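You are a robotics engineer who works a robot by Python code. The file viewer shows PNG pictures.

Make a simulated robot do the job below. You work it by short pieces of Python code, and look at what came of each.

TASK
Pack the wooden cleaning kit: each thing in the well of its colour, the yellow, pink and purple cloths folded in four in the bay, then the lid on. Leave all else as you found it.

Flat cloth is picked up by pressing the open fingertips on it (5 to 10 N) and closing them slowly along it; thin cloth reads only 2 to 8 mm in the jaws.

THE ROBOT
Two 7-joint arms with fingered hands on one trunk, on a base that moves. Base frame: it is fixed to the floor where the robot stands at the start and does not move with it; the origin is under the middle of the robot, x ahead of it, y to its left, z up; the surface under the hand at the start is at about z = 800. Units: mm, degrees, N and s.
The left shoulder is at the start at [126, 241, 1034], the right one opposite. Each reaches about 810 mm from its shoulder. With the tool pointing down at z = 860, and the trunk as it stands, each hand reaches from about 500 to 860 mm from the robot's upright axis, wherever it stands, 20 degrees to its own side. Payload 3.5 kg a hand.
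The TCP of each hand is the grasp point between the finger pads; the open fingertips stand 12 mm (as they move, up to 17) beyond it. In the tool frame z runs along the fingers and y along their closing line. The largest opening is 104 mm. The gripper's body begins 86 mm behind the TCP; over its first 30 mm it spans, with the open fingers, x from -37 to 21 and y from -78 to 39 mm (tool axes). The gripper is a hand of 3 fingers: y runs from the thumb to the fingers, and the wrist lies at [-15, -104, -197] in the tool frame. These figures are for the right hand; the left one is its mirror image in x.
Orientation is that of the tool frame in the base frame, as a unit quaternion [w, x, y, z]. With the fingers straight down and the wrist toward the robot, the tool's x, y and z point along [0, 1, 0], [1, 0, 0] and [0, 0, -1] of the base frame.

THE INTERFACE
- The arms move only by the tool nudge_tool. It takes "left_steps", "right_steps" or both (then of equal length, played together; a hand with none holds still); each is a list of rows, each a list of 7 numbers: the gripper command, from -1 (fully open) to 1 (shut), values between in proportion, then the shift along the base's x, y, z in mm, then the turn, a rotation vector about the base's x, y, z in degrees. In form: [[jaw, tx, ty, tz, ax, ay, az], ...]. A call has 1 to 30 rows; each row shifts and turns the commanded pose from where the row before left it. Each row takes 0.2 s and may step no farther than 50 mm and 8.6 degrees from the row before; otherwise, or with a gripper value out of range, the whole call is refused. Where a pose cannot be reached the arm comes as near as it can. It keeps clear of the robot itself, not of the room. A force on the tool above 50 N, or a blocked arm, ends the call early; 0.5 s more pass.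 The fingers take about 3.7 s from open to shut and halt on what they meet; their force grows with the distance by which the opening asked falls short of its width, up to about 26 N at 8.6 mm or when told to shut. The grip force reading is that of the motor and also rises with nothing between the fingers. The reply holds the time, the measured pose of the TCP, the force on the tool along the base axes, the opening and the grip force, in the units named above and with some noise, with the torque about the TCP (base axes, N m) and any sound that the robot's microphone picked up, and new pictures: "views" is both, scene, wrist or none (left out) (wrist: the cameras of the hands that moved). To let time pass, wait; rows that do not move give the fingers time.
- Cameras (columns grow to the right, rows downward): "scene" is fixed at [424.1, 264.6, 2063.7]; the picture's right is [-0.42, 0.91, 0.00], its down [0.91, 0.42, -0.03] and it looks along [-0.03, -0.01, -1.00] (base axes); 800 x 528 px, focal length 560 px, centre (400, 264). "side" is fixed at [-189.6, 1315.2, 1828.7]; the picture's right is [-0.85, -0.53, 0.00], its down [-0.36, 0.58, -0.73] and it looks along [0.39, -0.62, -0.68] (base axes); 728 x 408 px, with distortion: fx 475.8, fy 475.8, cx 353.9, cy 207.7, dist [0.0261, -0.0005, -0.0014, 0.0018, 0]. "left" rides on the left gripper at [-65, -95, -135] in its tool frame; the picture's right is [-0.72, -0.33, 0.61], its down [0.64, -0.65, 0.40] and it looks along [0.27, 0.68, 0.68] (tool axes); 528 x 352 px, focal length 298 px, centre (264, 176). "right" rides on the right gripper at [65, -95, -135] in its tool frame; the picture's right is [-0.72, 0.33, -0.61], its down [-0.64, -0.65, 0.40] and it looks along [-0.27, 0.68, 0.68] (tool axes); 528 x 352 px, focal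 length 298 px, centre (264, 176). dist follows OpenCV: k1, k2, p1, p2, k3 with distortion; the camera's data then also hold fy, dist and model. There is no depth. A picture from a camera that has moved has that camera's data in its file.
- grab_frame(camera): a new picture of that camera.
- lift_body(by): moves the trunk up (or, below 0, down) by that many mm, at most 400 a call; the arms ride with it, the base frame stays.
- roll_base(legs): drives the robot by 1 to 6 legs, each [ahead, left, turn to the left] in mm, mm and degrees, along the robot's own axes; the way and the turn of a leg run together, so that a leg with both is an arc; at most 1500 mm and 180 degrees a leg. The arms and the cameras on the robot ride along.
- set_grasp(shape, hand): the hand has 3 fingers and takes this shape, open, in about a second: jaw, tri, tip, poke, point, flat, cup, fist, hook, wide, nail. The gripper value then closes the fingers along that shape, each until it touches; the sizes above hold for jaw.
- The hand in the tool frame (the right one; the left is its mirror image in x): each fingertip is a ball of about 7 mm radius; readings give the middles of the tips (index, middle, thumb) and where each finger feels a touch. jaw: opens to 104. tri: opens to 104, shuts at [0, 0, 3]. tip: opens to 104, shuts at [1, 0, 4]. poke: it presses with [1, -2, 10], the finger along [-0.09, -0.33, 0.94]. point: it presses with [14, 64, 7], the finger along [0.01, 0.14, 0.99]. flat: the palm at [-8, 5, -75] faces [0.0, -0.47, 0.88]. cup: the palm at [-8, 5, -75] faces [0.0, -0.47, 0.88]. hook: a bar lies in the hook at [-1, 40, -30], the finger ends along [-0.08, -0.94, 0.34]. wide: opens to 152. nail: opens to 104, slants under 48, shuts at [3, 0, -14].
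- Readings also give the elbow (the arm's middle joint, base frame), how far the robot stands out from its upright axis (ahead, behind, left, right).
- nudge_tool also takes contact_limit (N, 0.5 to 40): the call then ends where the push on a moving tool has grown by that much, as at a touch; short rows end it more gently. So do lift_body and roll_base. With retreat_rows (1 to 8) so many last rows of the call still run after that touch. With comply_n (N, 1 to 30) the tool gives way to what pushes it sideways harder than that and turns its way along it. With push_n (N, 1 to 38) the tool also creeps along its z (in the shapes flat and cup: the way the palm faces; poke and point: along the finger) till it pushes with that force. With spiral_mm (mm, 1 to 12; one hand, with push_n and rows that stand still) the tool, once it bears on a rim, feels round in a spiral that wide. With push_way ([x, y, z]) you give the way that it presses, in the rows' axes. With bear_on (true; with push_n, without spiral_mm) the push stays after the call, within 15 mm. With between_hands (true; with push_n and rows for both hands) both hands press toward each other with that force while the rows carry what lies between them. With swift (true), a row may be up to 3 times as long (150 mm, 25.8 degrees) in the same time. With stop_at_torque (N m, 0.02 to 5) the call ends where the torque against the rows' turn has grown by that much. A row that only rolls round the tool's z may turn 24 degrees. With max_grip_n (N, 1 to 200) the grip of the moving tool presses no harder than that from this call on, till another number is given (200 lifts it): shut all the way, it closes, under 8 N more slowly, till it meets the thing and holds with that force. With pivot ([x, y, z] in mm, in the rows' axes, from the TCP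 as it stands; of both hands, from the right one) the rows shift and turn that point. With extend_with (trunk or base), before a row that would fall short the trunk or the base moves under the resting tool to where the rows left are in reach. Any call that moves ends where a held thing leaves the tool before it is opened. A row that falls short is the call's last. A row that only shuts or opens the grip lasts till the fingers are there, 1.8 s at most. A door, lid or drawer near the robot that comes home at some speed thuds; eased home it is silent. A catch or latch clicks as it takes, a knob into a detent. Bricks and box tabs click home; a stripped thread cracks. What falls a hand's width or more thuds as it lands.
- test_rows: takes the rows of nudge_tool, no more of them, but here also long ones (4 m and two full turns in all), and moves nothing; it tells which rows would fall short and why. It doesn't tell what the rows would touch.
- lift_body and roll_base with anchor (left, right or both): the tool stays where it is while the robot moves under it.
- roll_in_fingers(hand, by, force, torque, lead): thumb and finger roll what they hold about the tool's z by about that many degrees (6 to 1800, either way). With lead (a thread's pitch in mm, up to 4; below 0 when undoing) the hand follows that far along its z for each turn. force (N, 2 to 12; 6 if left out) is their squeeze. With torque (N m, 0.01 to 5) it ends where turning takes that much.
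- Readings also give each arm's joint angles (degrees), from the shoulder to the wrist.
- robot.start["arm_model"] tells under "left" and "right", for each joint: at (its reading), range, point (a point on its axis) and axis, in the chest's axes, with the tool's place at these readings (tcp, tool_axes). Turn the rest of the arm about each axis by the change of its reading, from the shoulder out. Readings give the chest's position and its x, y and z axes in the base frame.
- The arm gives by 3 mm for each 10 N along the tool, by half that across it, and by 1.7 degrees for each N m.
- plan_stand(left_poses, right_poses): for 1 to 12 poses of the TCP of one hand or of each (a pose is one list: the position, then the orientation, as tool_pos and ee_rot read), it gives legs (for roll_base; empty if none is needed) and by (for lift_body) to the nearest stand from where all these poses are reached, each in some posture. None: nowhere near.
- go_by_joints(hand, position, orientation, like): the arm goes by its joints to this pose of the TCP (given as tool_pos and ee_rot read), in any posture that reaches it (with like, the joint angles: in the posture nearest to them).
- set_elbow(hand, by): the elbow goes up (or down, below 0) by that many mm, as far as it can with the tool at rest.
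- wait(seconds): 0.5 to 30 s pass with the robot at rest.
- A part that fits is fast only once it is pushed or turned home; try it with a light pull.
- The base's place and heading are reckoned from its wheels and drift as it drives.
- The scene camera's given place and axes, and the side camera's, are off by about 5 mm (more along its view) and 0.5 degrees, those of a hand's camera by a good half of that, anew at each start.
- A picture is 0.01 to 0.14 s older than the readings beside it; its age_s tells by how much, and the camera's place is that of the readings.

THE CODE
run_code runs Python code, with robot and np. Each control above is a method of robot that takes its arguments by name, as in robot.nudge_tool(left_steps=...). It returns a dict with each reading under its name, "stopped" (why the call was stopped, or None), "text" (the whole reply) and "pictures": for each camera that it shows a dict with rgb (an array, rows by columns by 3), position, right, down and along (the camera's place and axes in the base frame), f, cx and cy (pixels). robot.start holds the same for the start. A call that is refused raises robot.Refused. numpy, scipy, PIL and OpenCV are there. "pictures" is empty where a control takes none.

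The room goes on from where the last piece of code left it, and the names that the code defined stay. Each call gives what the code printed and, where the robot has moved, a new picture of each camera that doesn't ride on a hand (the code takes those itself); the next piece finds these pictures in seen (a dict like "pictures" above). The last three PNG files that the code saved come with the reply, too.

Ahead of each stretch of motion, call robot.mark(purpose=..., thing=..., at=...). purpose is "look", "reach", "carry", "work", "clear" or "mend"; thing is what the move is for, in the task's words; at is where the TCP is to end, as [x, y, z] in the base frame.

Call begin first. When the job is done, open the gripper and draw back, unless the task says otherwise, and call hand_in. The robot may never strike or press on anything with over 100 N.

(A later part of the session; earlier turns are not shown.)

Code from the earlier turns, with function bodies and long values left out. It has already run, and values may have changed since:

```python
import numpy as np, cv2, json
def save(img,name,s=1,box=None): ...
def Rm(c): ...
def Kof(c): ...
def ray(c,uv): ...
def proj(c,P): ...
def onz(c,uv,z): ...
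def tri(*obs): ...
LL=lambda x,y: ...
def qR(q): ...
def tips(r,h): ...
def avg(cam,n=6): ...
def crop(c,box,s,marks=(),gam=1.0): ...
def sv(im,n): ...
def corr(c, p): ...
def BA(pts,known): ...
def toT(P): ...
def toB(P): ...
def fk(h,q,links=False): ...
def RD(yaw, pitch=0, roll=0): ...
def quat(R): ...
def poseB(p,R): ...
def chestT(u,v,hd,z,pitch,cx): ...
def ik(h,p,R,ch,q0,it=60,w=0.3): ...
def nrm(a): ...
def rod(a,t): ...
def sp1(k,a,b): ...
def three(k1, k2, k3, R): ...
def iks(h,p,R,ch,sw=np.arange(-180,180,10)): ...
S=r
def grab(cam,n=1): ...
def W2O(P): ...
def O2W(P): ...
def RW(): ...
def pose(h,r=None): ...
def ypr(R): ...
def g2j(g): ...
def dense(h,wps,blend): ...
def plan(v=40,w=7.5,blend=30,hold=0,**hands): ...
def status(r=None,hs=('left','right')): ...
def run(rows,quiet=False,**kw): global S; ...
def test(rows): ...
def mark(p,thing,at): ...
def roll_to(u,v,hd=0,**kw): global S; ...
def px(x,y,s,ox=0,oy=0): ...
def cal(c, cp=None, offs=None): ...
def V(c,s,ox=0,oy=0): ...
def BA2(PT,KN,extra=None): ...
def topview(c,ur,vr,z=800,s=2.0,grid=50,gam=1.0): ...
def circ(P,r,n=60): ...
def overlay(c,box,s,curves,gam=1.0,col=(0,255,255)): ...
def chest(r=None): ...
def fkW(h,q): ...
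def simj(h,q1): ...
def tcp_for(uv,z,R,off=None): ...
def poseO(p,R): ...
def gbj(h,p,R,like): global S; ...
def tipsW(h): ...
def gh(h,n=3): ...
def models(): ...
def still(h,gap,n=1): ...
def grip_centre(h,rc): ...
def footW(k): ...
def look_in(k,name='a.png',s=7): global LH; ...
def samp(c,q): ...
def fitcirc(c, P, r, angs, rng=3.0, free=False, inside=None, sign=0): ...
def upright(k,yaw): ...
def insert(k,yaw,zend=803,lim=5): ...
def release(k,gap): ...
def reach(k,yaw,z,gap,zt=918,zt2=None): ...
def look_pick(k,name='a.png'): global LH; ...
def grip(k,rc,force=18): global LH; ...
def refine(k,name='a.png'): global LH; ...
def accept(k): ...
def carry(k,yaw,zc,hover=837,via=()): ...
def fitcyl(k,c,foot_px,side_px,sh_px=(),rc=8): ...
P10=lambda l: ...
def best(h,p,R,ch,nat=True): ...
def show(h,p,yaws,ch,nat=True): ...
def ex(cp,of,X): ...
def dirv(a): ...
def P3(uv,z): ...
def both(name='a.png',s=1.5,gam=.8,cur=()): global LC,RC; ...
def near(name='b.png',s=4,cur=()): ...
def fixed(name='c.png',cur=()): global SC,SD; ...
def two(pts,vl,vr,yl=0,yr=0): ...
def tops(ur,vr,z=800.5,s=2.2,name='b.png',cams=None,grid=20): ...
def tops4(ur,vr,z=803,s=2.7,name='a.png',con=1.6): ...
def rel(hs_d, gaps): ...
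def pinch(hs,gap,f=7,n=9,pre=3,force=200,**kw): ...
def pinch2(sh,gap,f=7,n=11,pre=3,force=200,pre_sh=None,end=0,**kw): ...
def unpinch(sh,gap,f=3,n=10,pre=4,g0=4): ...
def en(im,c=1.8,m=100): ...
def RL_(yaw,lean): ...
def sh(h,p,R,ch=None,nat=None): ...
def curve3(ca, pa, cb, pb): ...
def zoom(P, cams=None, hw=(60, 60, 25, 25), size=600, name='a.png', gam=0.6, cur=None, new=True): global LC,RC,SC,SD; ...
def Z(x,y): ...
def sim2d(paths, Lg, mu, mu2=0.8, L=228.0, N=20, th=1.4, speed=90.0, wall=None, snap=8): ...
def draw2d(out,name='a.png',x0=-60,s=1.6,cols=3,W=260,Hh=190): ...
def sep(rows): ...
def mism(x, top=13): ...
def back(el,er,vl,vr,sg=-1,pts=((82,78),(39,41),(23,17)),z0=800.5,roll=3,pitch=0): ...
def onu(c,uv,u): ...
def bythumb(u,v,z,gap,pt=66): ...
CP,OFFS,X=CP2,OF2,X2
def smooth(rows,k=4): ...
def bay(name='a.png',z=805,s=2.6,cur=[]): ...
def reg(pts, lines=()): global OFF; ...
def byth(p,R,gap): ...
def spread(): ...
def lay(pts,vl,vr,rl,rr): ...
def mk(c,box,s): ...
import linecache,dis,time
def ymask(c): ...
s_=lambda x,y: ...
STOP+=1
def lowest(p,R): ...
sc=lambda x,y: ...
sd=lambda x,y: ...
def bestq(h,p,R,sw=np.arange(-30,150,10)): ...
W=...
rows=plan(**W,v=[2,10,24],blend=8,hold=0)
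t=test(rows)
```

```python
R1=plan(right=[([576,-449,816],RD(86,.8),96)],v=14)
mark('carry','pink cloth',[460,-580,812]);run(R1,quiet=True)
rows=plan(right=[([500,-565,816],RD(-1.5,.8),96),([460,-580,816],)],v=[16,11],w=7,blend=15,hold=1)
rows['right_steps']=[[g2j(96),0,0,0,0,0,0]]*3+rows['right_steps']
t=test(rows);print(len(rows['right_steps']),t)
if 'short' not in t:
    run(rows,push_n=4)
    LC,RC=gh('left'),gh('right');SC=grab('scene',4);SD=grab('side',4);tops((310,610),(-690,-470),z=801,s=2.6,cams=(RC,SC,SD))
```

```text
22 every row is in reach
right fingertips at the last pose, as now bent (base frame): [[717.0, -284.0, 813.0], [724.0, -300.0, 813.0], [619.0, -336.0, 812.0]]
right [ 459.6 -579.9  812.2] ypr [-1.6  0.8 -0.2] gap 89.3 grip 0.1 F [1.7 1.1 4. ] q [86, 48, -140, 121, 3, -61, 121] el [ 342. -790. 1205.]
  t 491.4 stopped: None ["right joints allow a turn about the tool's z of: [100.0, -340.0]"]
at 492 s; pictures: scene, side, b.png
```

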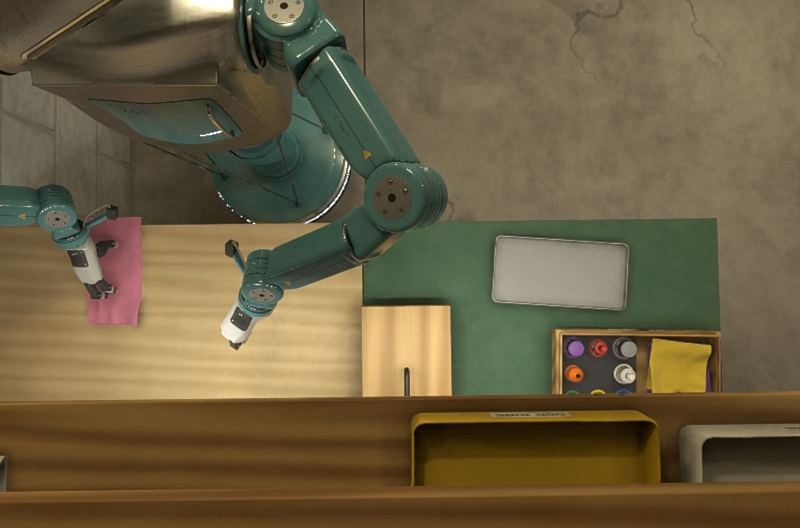

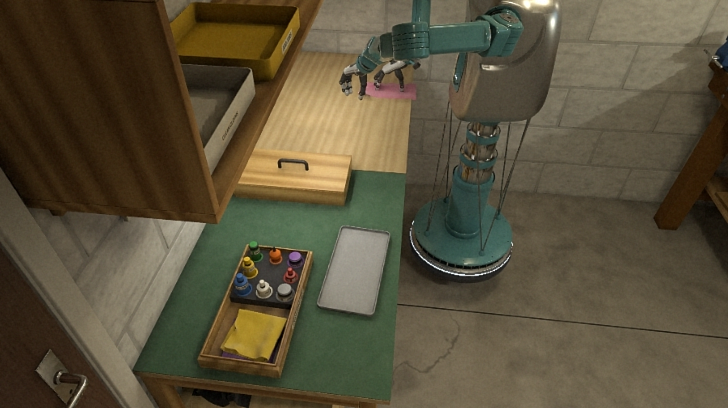

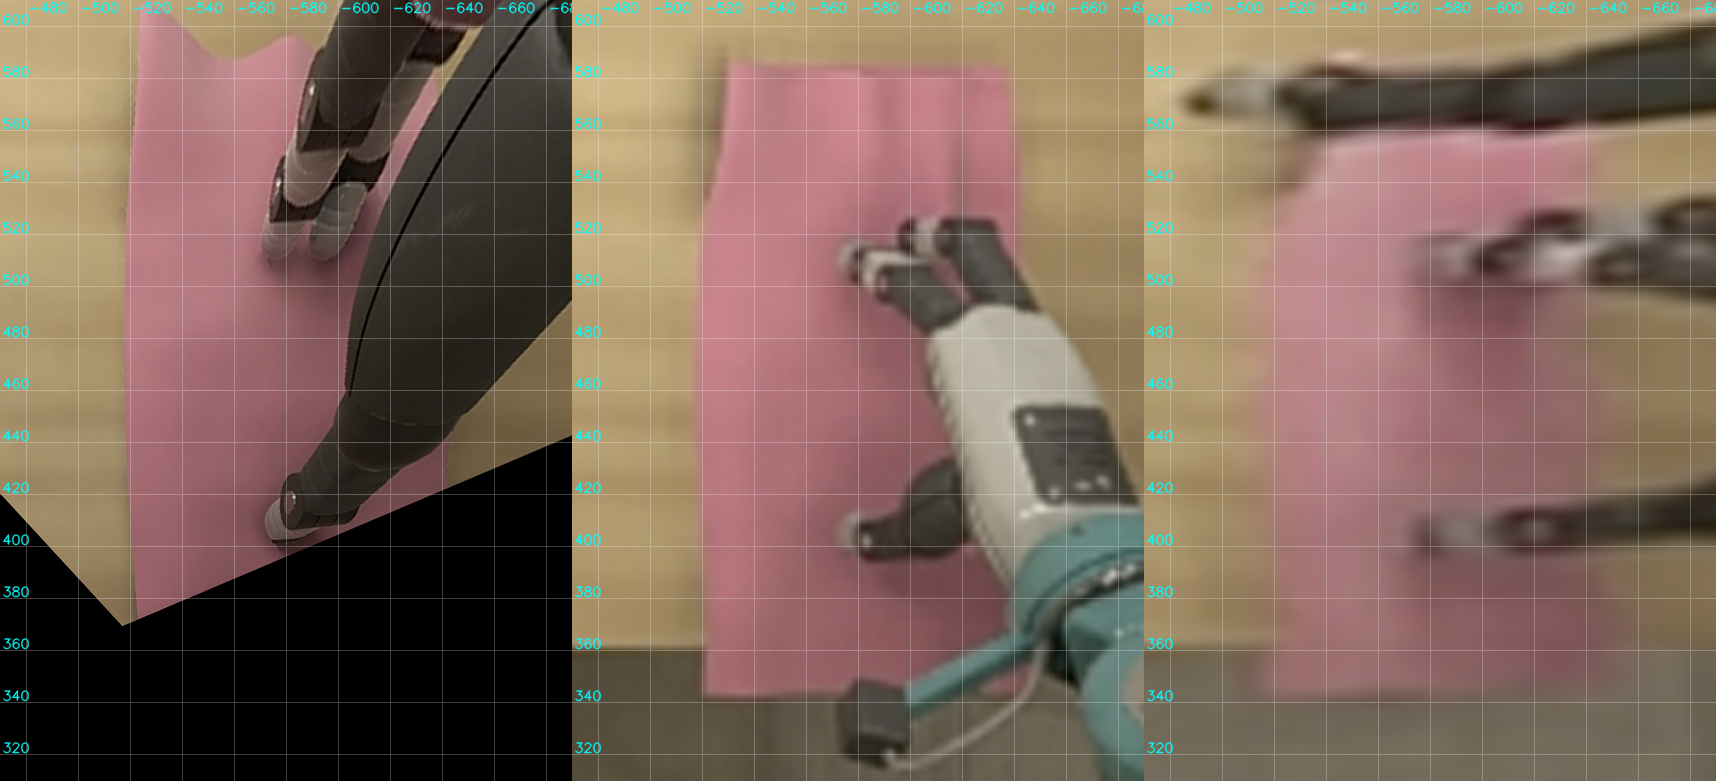

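```python
mark('carry','pink cloth',[456,-580,812]);run(rel({'right':[[-2,0,0]]*2},[96]*2),push_n=4,quiet=True)
rows=plan(right=[([446,-580,848],RD(-1,7),41),([366,-580,852],RD(0,32)),([322,-580,828],RD(0,54)),([322,-580,802],RD(0,64))],v=[12,20,14,12],w=6.5,blend=15,hold=2)
t=test(rows);print(len(rows['right_steps']),t)
if 'short' not in t:
    mark('reach','pink cloth end',[322,-580,802]);run(rows)
    zoom([340,-578,795],hw=(130,120,40,40),size=650,cur=[[[361.5,-450,799.5],[361.5,-700,799.5]],[[361.5,-450,773],[361.5,-700,773]]],gam=.5)
```

```text
16 every row is in reach
right fingertips at the last pose, as now bent (base frame): [[568.0, -356.0, 848.0], [576.0, -371.0, 849.0], [528.0, -382.0, 754.0]]
right [ 321.3 -579.   800. ] ypr [ 0.4 63.8 -0.3] gap 41.0 grip 0.0 F [2.4 0.3 2.2] q [10, 41, -104, 84, -93, -108, 136] el [ 145. -757. 1016.]
  t 496.3 stopped: None ['left_mean force: [0.82, 0.36, 0.8]', 'right_mean force: [1.99, 1.53, 2.21]', "right joints allow a turn about the tool's z of: [50.0, -230.0]"]
at 496 s; pictures: scene, side, a.png
```

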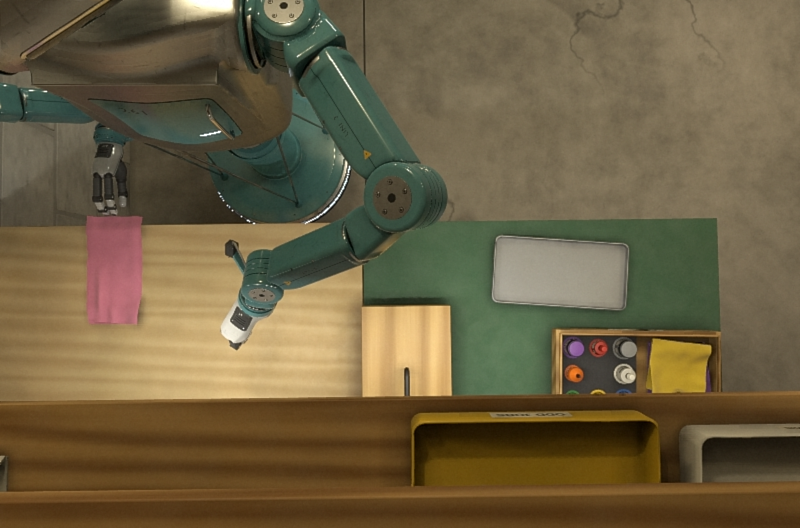

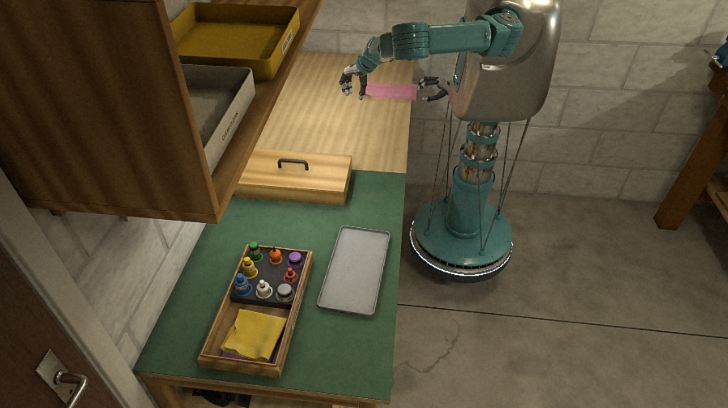

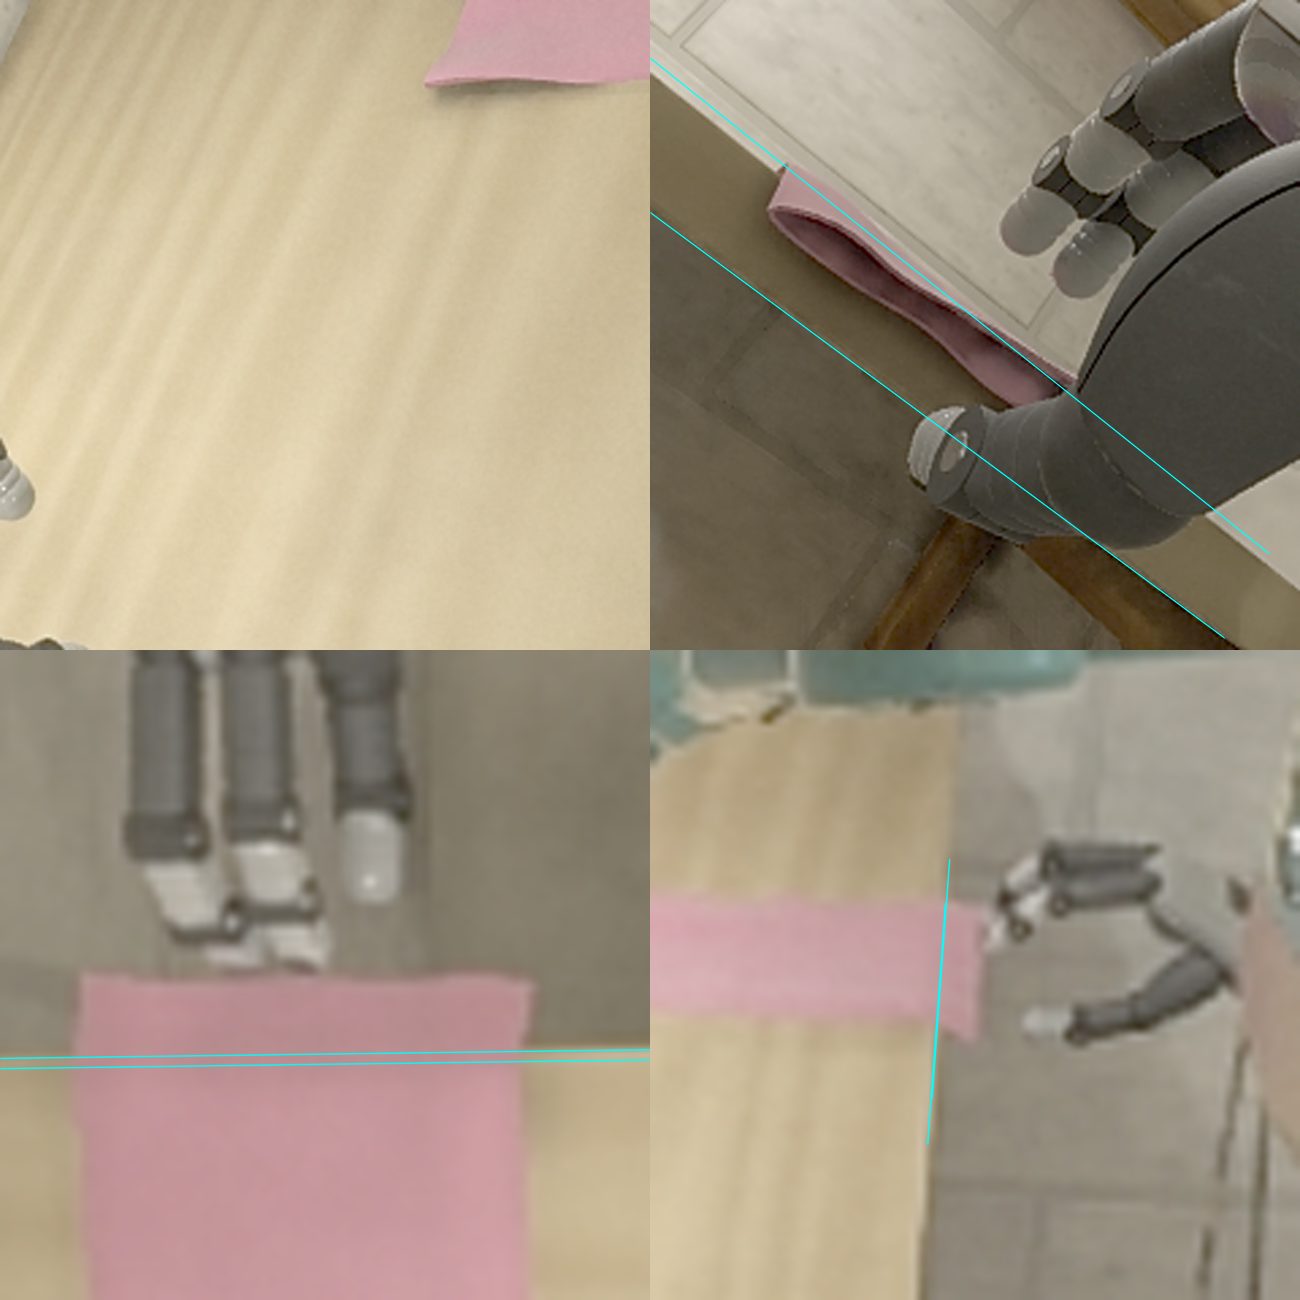

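```python
rows=plan(right=[bythumb(335,-580,771,41,65),bythumb(354,-580,772,38,65),bythumb(354.5,-580,784,30,65),bythumb(354.5,-580,793,23,65)],v=[11,10,6,4],blend=4,hold=1)
t=test(rows);print(len(rows['right_steps']),t)
if 'short' not in t:
    mark('reach','pink cloth end',[359,-580,811]);run(rows)
    print(tipsW('right'));zoom([345,-578,798],hw=(130,90,35,30),size=600,cur=[],gam=.45)
```

```text
9 every row is in reach
right fingertips at the last pose, as now bent (base frame): [[592.0, -345.0, 836.0], [599.0, -361.0, 836.0], [573.0, -362.0, 786.0]]
right [ 360.5 -580.4  812.5] ypr [ 0.4 65.1 -0.3] gap 23.4 grip 0.1 F [2.3 1.  2.1] q [9, 43, -95, 87, -95, -101, 136] el [ 146. -767. 1023.]
  t 498.6 stopped: None ["right joints allow a turn about the tool's z of: [60.0, -230.0]"]
[[ 371.2 -573.2  827.4]
 [ 371.6 -592.   827.2]
 [ 355.1 -580.5  793.3]]
at 499 s; pictures: scene, side, a.png
```

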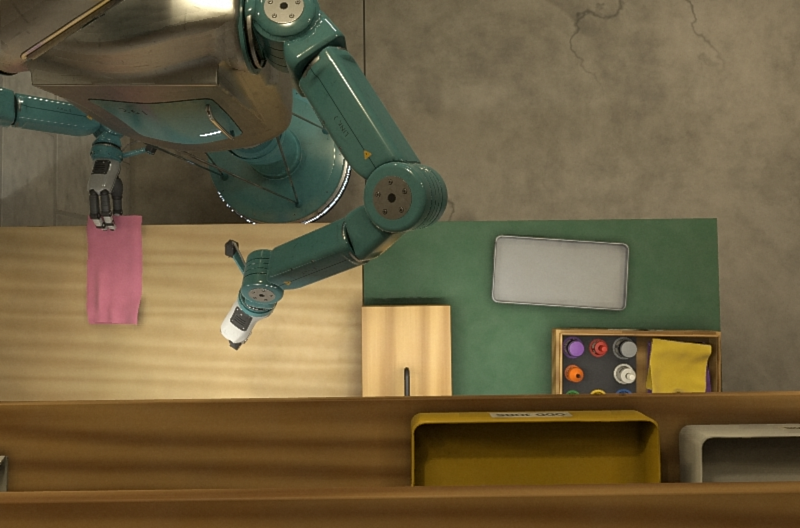

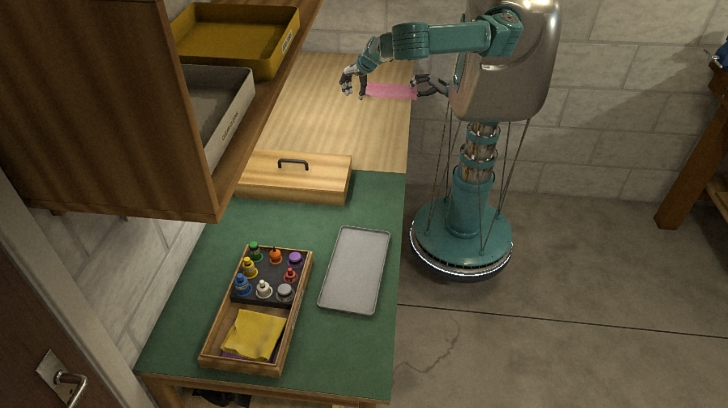

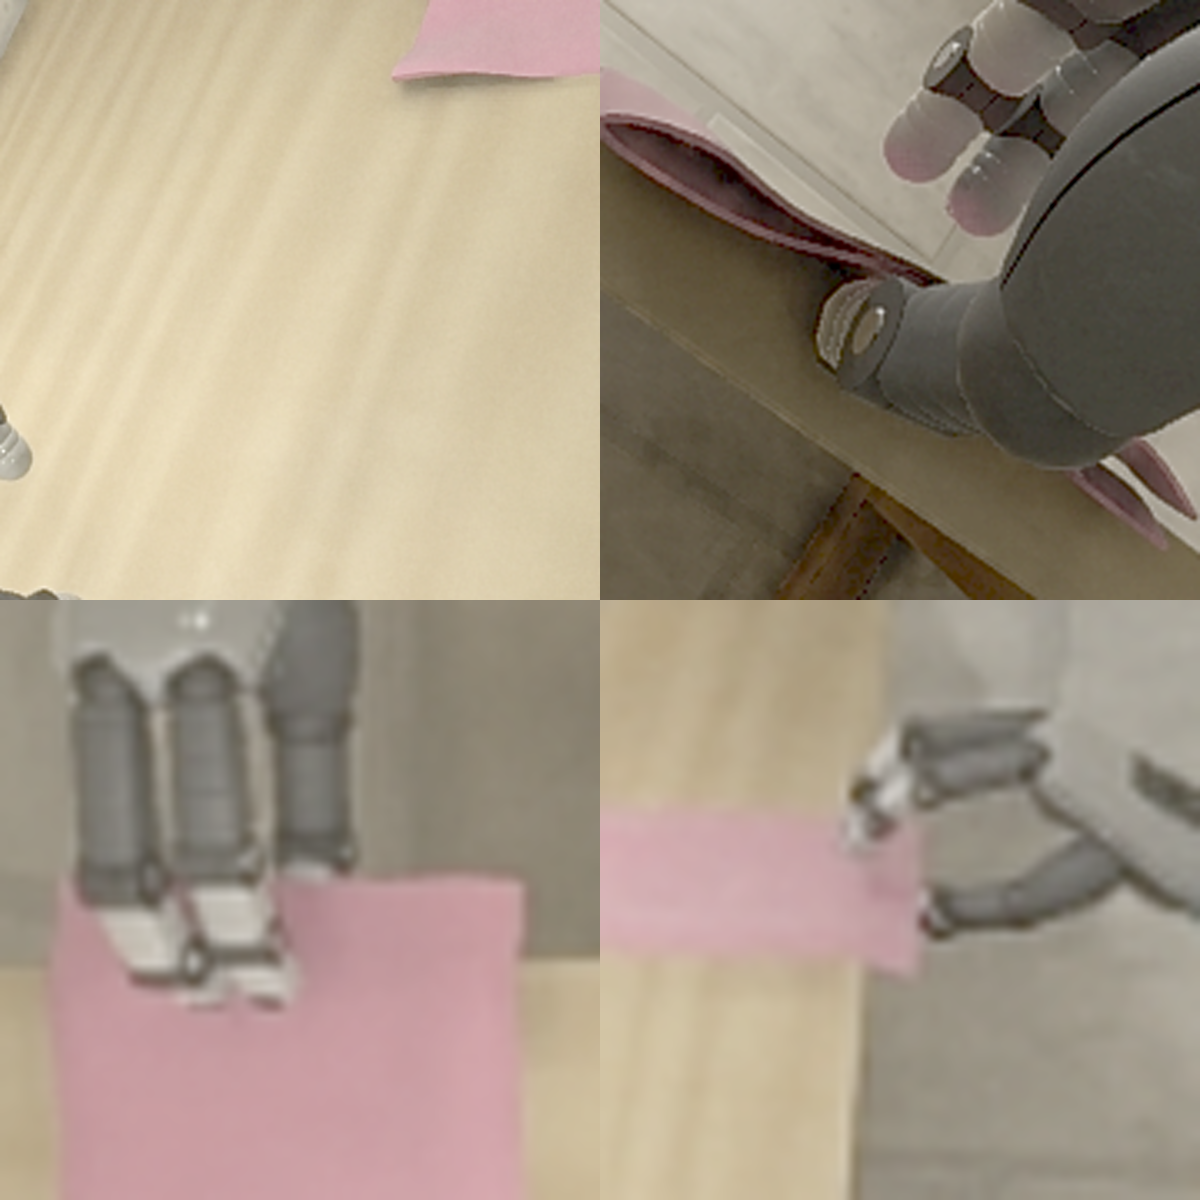

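```python
rows=plan(right=[([356.5,-580,808],RD(0,65),8)],v=2.5);rows['right_steps']+=[[1.,0,0,0,0,0,0]]*2
mark('work','pink cloth end',[356.5,-580,808]);run(rows,max_grip_n=18);print(S['right_fingertips'])
RC=gh('right',4);sv(crop(RC,(110,150,350,340),4.5,gam=.45),'a.png')
rows=smooth(plan(right=[([364,-580,830],RD(0,58)),([412,-575,868],RD(0,24)),([497,-555,945],RD(0,2)),([575,-495,1070],RD(0,0)),([575,-475,1125],RD(0,0))],v=[10,18,22,22,20],w=6.5,blend=25),3)
t=test(rows);print(len(rows['right_steps']),t)
```

```text
right [ 356.6 -579.9  808.8] ypr [ 0.6 65.2 -0.5] gap 0.0 grip 18.1 F [ 2.8 -0.   5.2] q [8, 43, -95, 86, -95, -101, 136] el [ 144. -764. 1020.]
  t 501.2 stopped: None ['left_mean force: [0.7, -0.24, 0.43]', 'right_mean force: [2.72, 1.04, 4.98]', "right joints allow a turn about the tool's z of: [60.0, -230.0]"]
[[8.0, 3.7, 4.1], [-10.4, 4.6, 5.5], [0.4, -9.0, 4.7]]
27 every row is in reach
right fingertips at the last pose, as now bent (base frame): [[726.0, -159.0, 1120.0], [735.0, -175.0, 1119.0], [717.0, -171.0, 1120.0]]
at 501 s; pictures: scene, side, a.png
```

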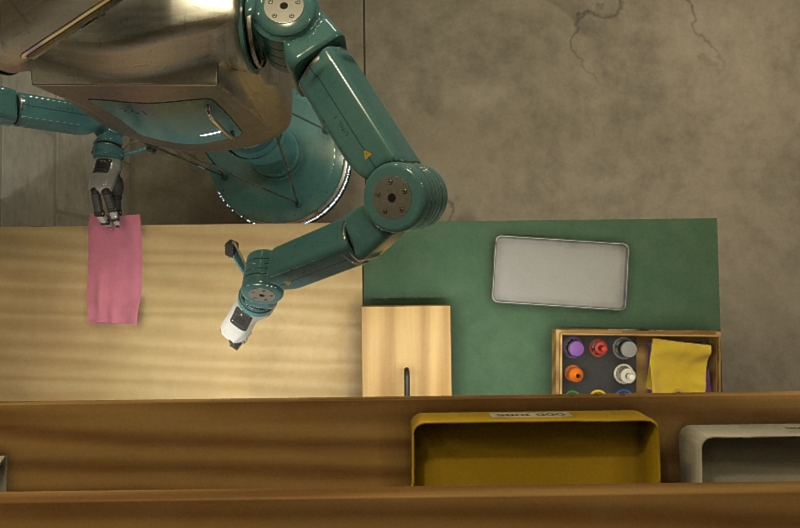

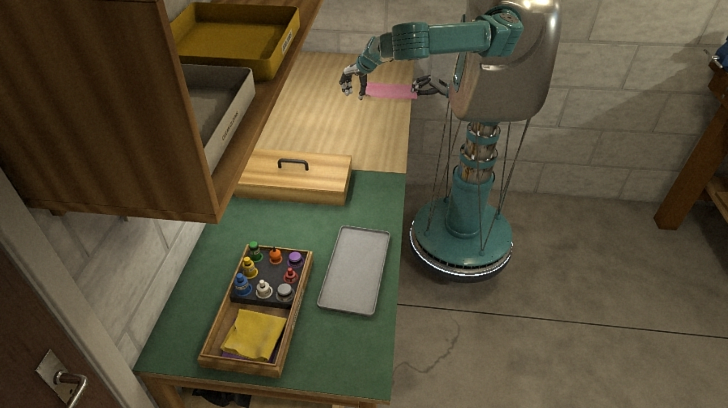

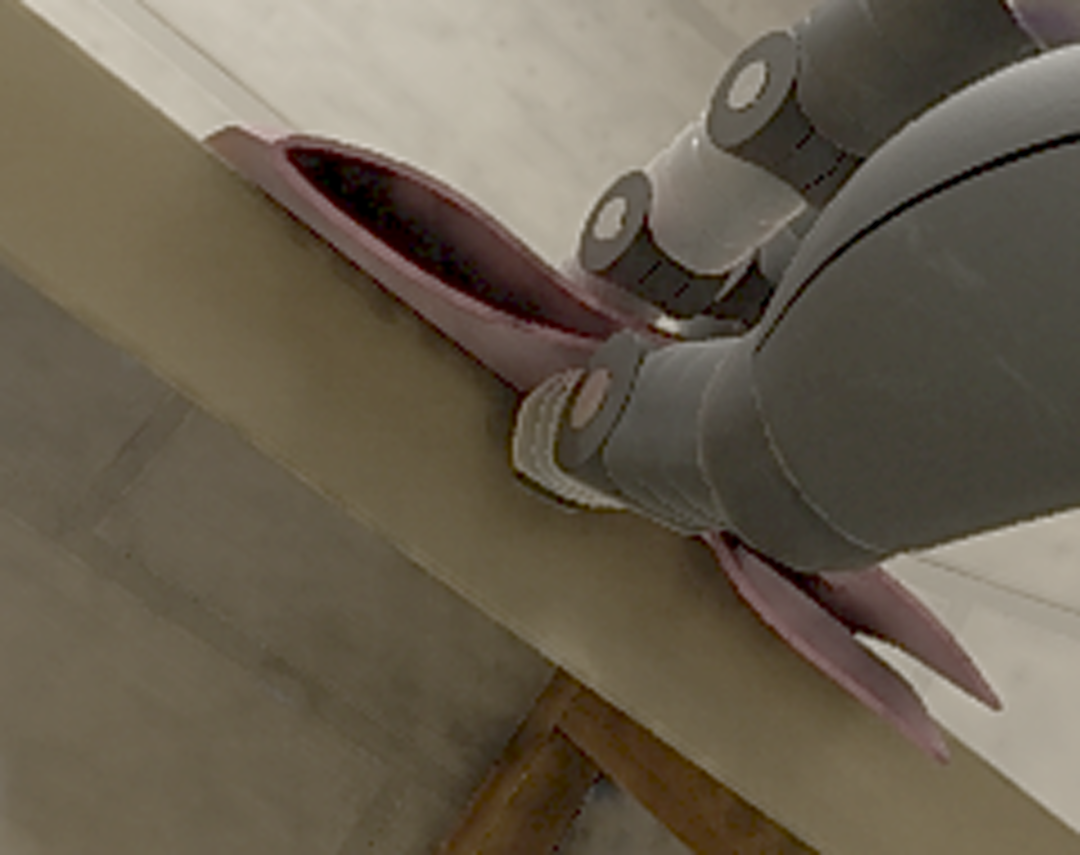

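```python
rows=smooth(plan(right=[([357,-580,824],RD(0,62)),([412,-575,868],RD(0,24)),([497,-555,945],RD(0,2)),([575,-495,1070],RD(0,0)),([575,-475,1125],RD(0,0))],v=[9,18,22,22,20],w=6.5,blend=12),3)
t=test(rows);print(len(rows['right_steps']),t)
if 'short' not in t:
    mark('carry','pink cloth',[575,-475,1125]);run(rows)
    both('a.png',1.4)
```

```text
27 every row is in reach
right fingertips at the last pose, as now bent (base frame): [[726.0, -159.0, 1120.0], [735.0, -175.0, 1119.0], [717.0, -171.0, 1120.0]]
right [ 574.8 -475.4 1124.1] ypr [-0.6 -0.4 -0.2] gap 0.0 grip 17.6 F [ 0.4  0.4 -0.3] q [80, 35, -60, 115, 50, -103, 65] el [ 387. -729. 1207.]
  t 506.9 stopped: None ["right joints allow a turn about the tool's z of: [140.0, -200.0]"]
at 507 s; pictures: scene, side, a.png
```

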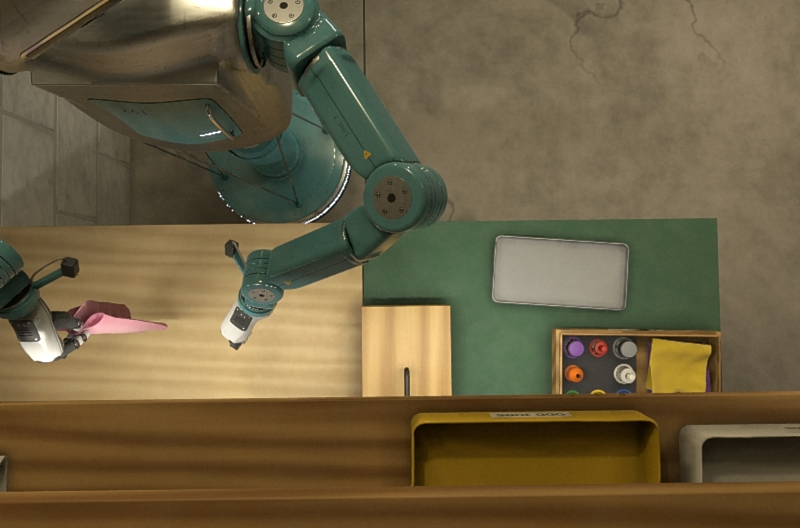

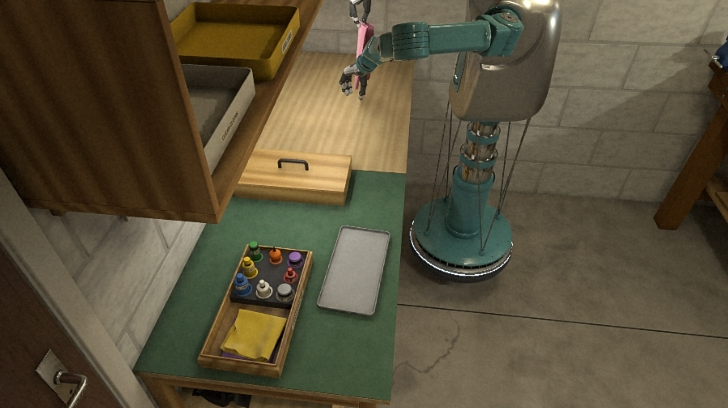

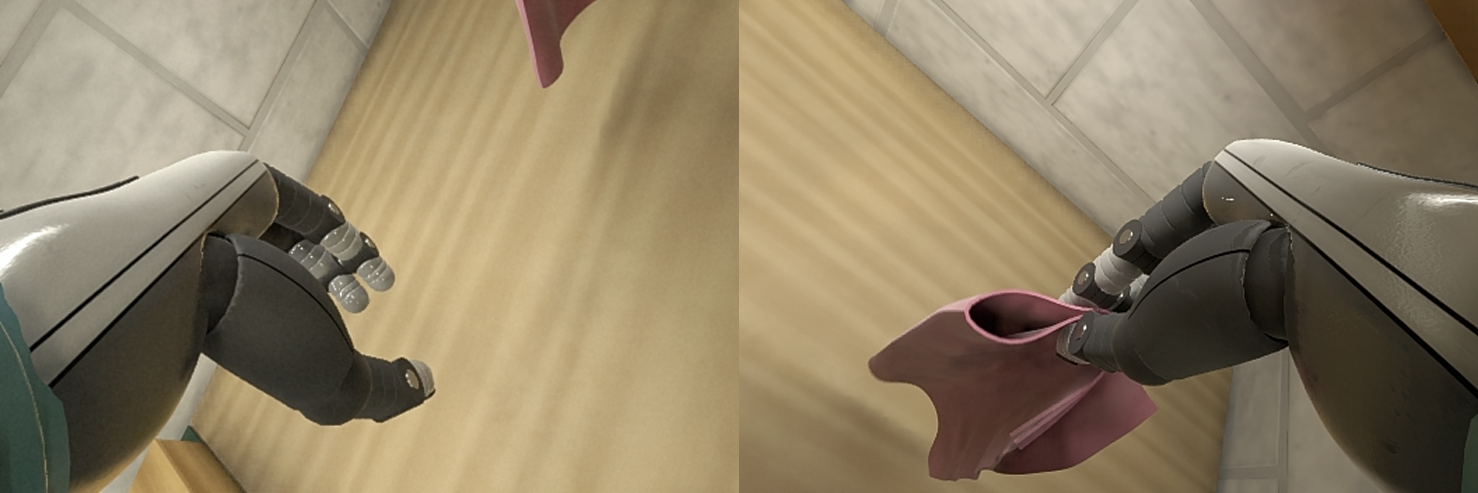

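```python
mark('carry','pink cloth',(585,640,1125))
roll_to(100,775);STOP+=1;OFFS[STOP]=OFFS[5].copy();OFF=OFFS[STOP].copy()
LC,RC=gh('left',6),gh('right',6)
sv(mk(LC,(240,0,440,170),6),'a.png');sv(mk(RC,(40,110,220,290),5.5),'b.png')
```

```text
base [100.1 758.9   0. ] 0.4496995836478366
left [585.5 873.9 975. ] ypr [-34.9   0.3  -0.2] gap 36.4 grip 0.1 F [ 0.  -0.1  0.4] q [108, 38, -124, 112, 53, -36, 62] el [ 402. 1170. 1302.]
right [ 599.   625.9 1124.2] ypr [-0.6 -0.3 -0.3] gap 0.0 grip 18.2 F [ 0.   0.1 -0.1] q [80, 35, -60, 115, 50, -103, 65] el [ 411.  372. 1207.]
  t 512.7 stopped: None []
at 513 s; pictures: scene, side, a.png, b.png
```

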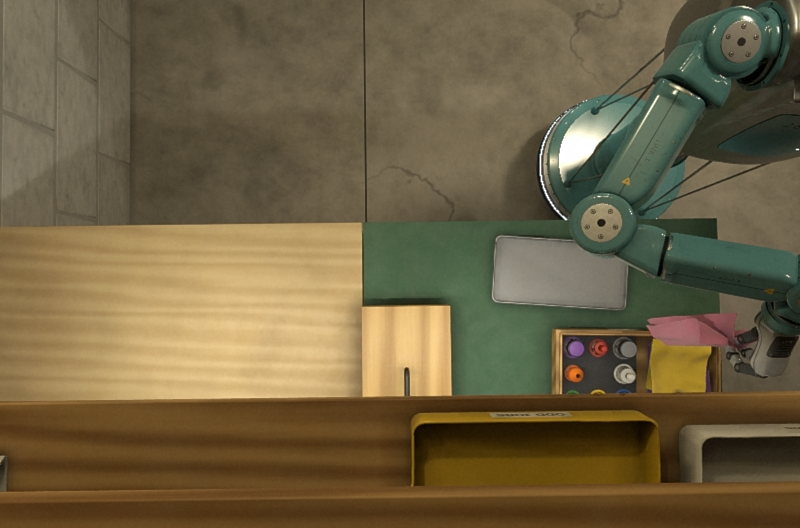

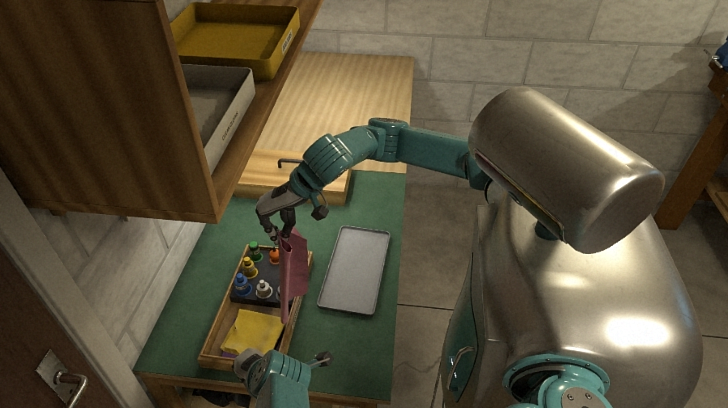

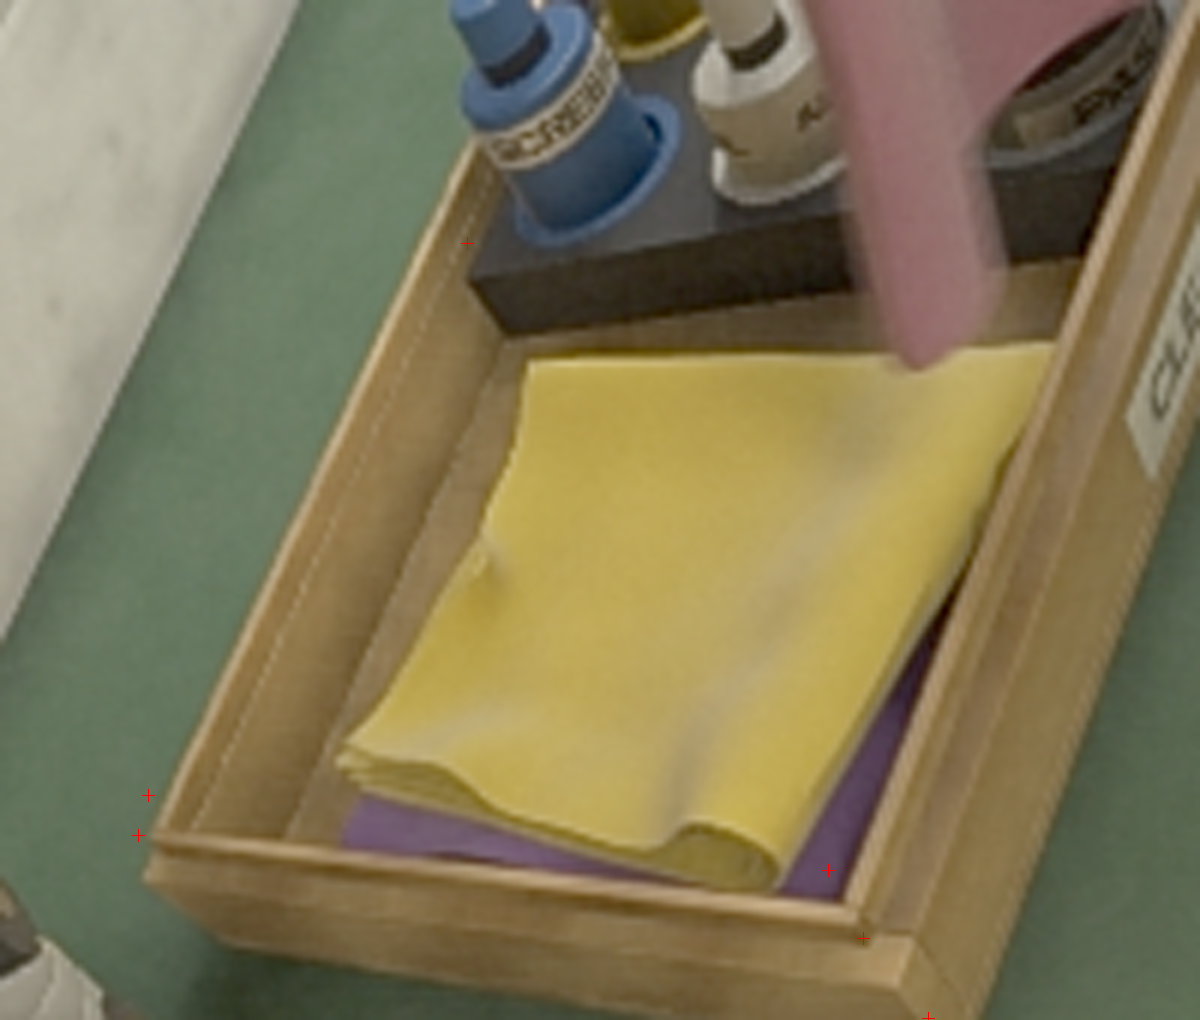

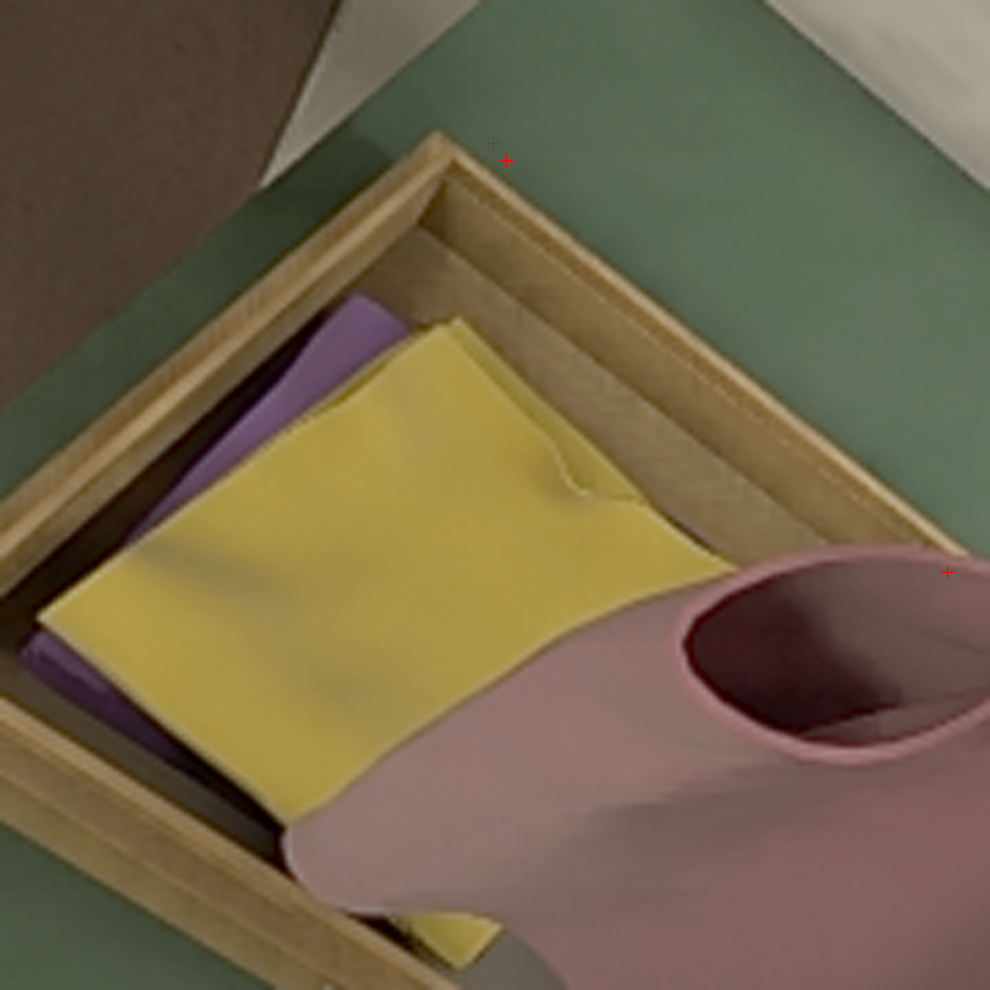

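```python
l=V(LC,6,240,0);r=V(RC,5.5,40,110)
reg([(*l(897,986),X['box fl']),(*l(146,878),X['box bl']),(*l(860,921),X['lip fl']),(*l(152,838),X['lip bl']),(*l(466,278),X['foam bl']),
     (*r(437,130),X['box bl']),(*r(452,158),X['lip bl'])])
status()
l=V(cal(LC),6,240,0);r=V(cal(RC),5.5,40,110)
print('yellow far left top',tri(l(345,742),r(452,327)),'wrinkle',tri(l(488,560),r(580,492)),'fold left',tri(l(778,870),r(40,617)))
time.sleep(1.5)
zoom((600,635,1000),hw=(130,176,75,70),size=600,name='a.png',cur=[])
```

```text
[ -1.7  -5.1   2.3 950. ] [ 0.2  0.5 -0.8  0.4  0.1 -0.6  0.6  0.3  0.7 -0.6  0.5  1.   0.  -2.2 -0.2 -0.5  0.9  0. ]
left [601.7 872.  975. ] ypr [-35.8   0.3  -0.2] gap 36.4 grip 0.1 F [ 0.  -0.1  0.4] q [108, 38, -124, 112, 53, -36, 62] el [ 422. 1171. 1302.]
right [ 611.5  623.9 1124.2] ypr [-1.5 -0.3 -0.3] gap 0.0 grip 18.2 F [ 0.   0.1 -0.1] q [80, 35, -60, 115, 50, -103, 65] el [ 420.  372. 1207.]
  t 512.7 stopped: None []
yellow far left top (array([756.3, 717.2, 836.1]), [array([-0.2,  0. ]), array([-0. ,  0.2])]) wrinkle (array([742.5, 664.8, 830.1]), [array([-0.1,  0. ]), array([-0. ,  0.1])]) fold left (array([644.6, 737.7, 830.5]), [array([ 0.4, -0.1]), array([ 0.1, -0.3])])
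at 515 s; pictures: a.png
```

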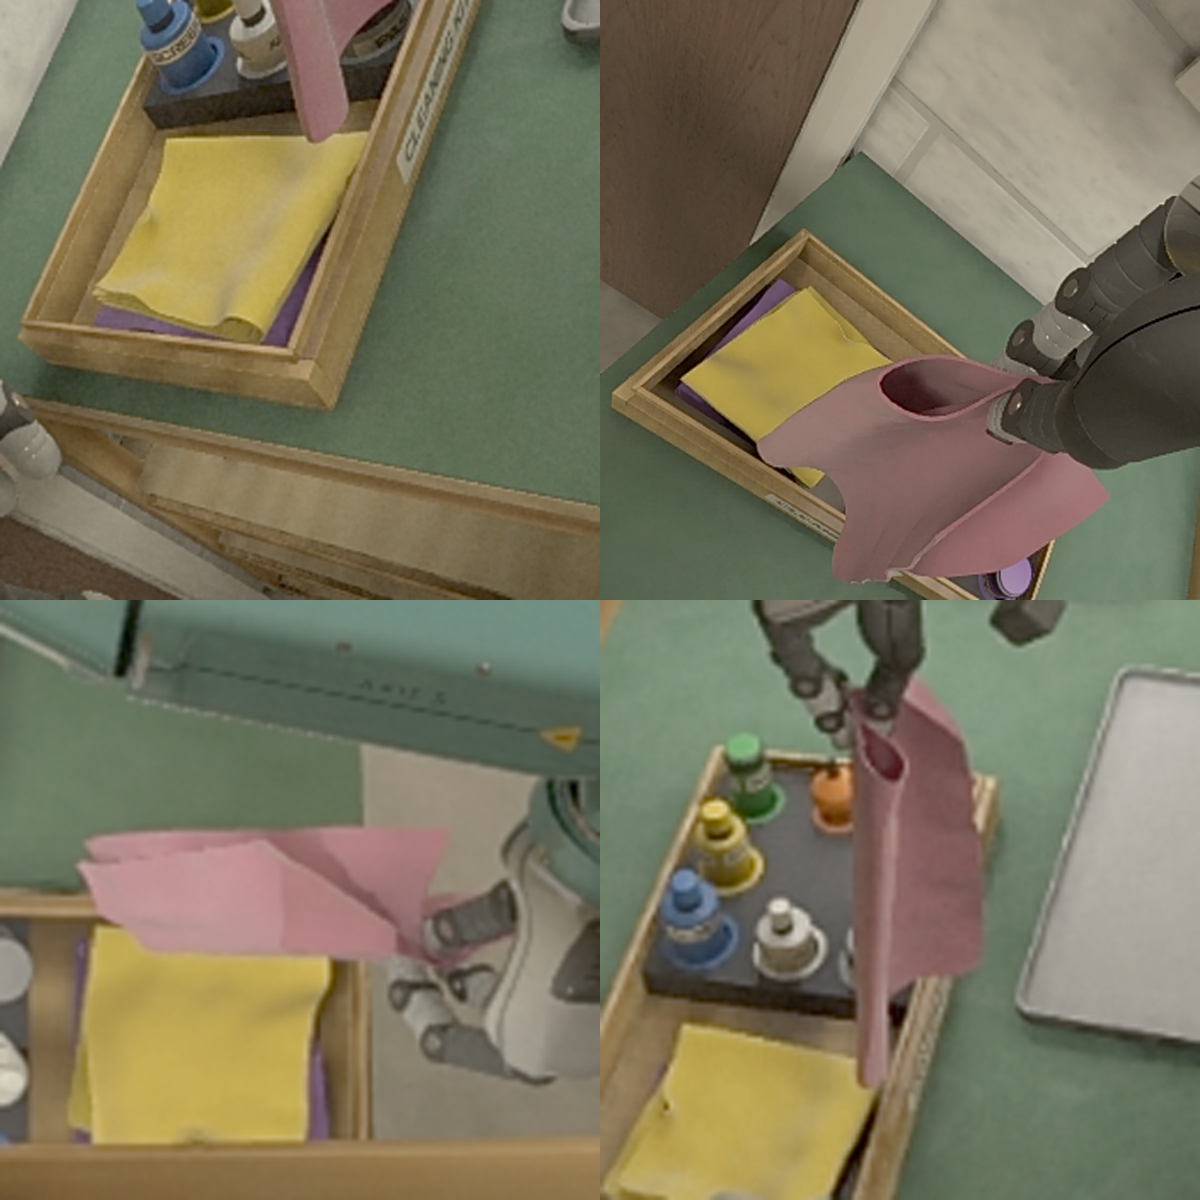

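```python
print('tube end',tri(Z(320,142),Z(762,452),Z(873,1088)))
print('corner a',tri(Z(848,582),Z(88,841),Z(978,970)))
print('corner b',tri(Z(888,580),Z(77,868)))
print('wing thumb side',tri(Z(1110,497),Z(447,829)), tri(Z(447,829),Z(968,745)))
print('tube top',tri(Z(880,380),Z(897,778)))
LC,RC=gh('left',6),gh('right',6)
K=['box fl','box fl b','box bl','lip fl','lip bl','foam bl','box fr','lip fr']
sv(np.hstack([mk(LC,(370,140,420,190),14),mk(RC,(0,210,50,260),14)]),'a.png')
```

```text
tube end (array([621.2, 666.8, 877.1]), [array([ 3.3, -0.7]), array([ 0.2, -2. ]), array([-0.4, -0.2])])
corner a (array([578.1, 582.3, 885.4]), [array([-6.5, -2.5]), array([-1.4,  0. ]), array([ 0.1, -2.3])])
corner b (array([587. , 563.8, 919.3]), [array([ 1.1, -2.6]), array([-0.3, -1.2])])
wing thumb side (array([ 566. ,  610.4, 1162.3]), [array([-4.2, 27.6]), array([3.4, 5.8])]) (array([ 558.7,  631.2, 1119.6]), [array([-0.1, -0.4]), array([-0.3, -0. ])])
tube top (array([ 581.8,  668.7, 1134.1]), [array([ 1.4, -1.1]), array([0.3, 0.2])])
at 515 s; pictures: a.png
```

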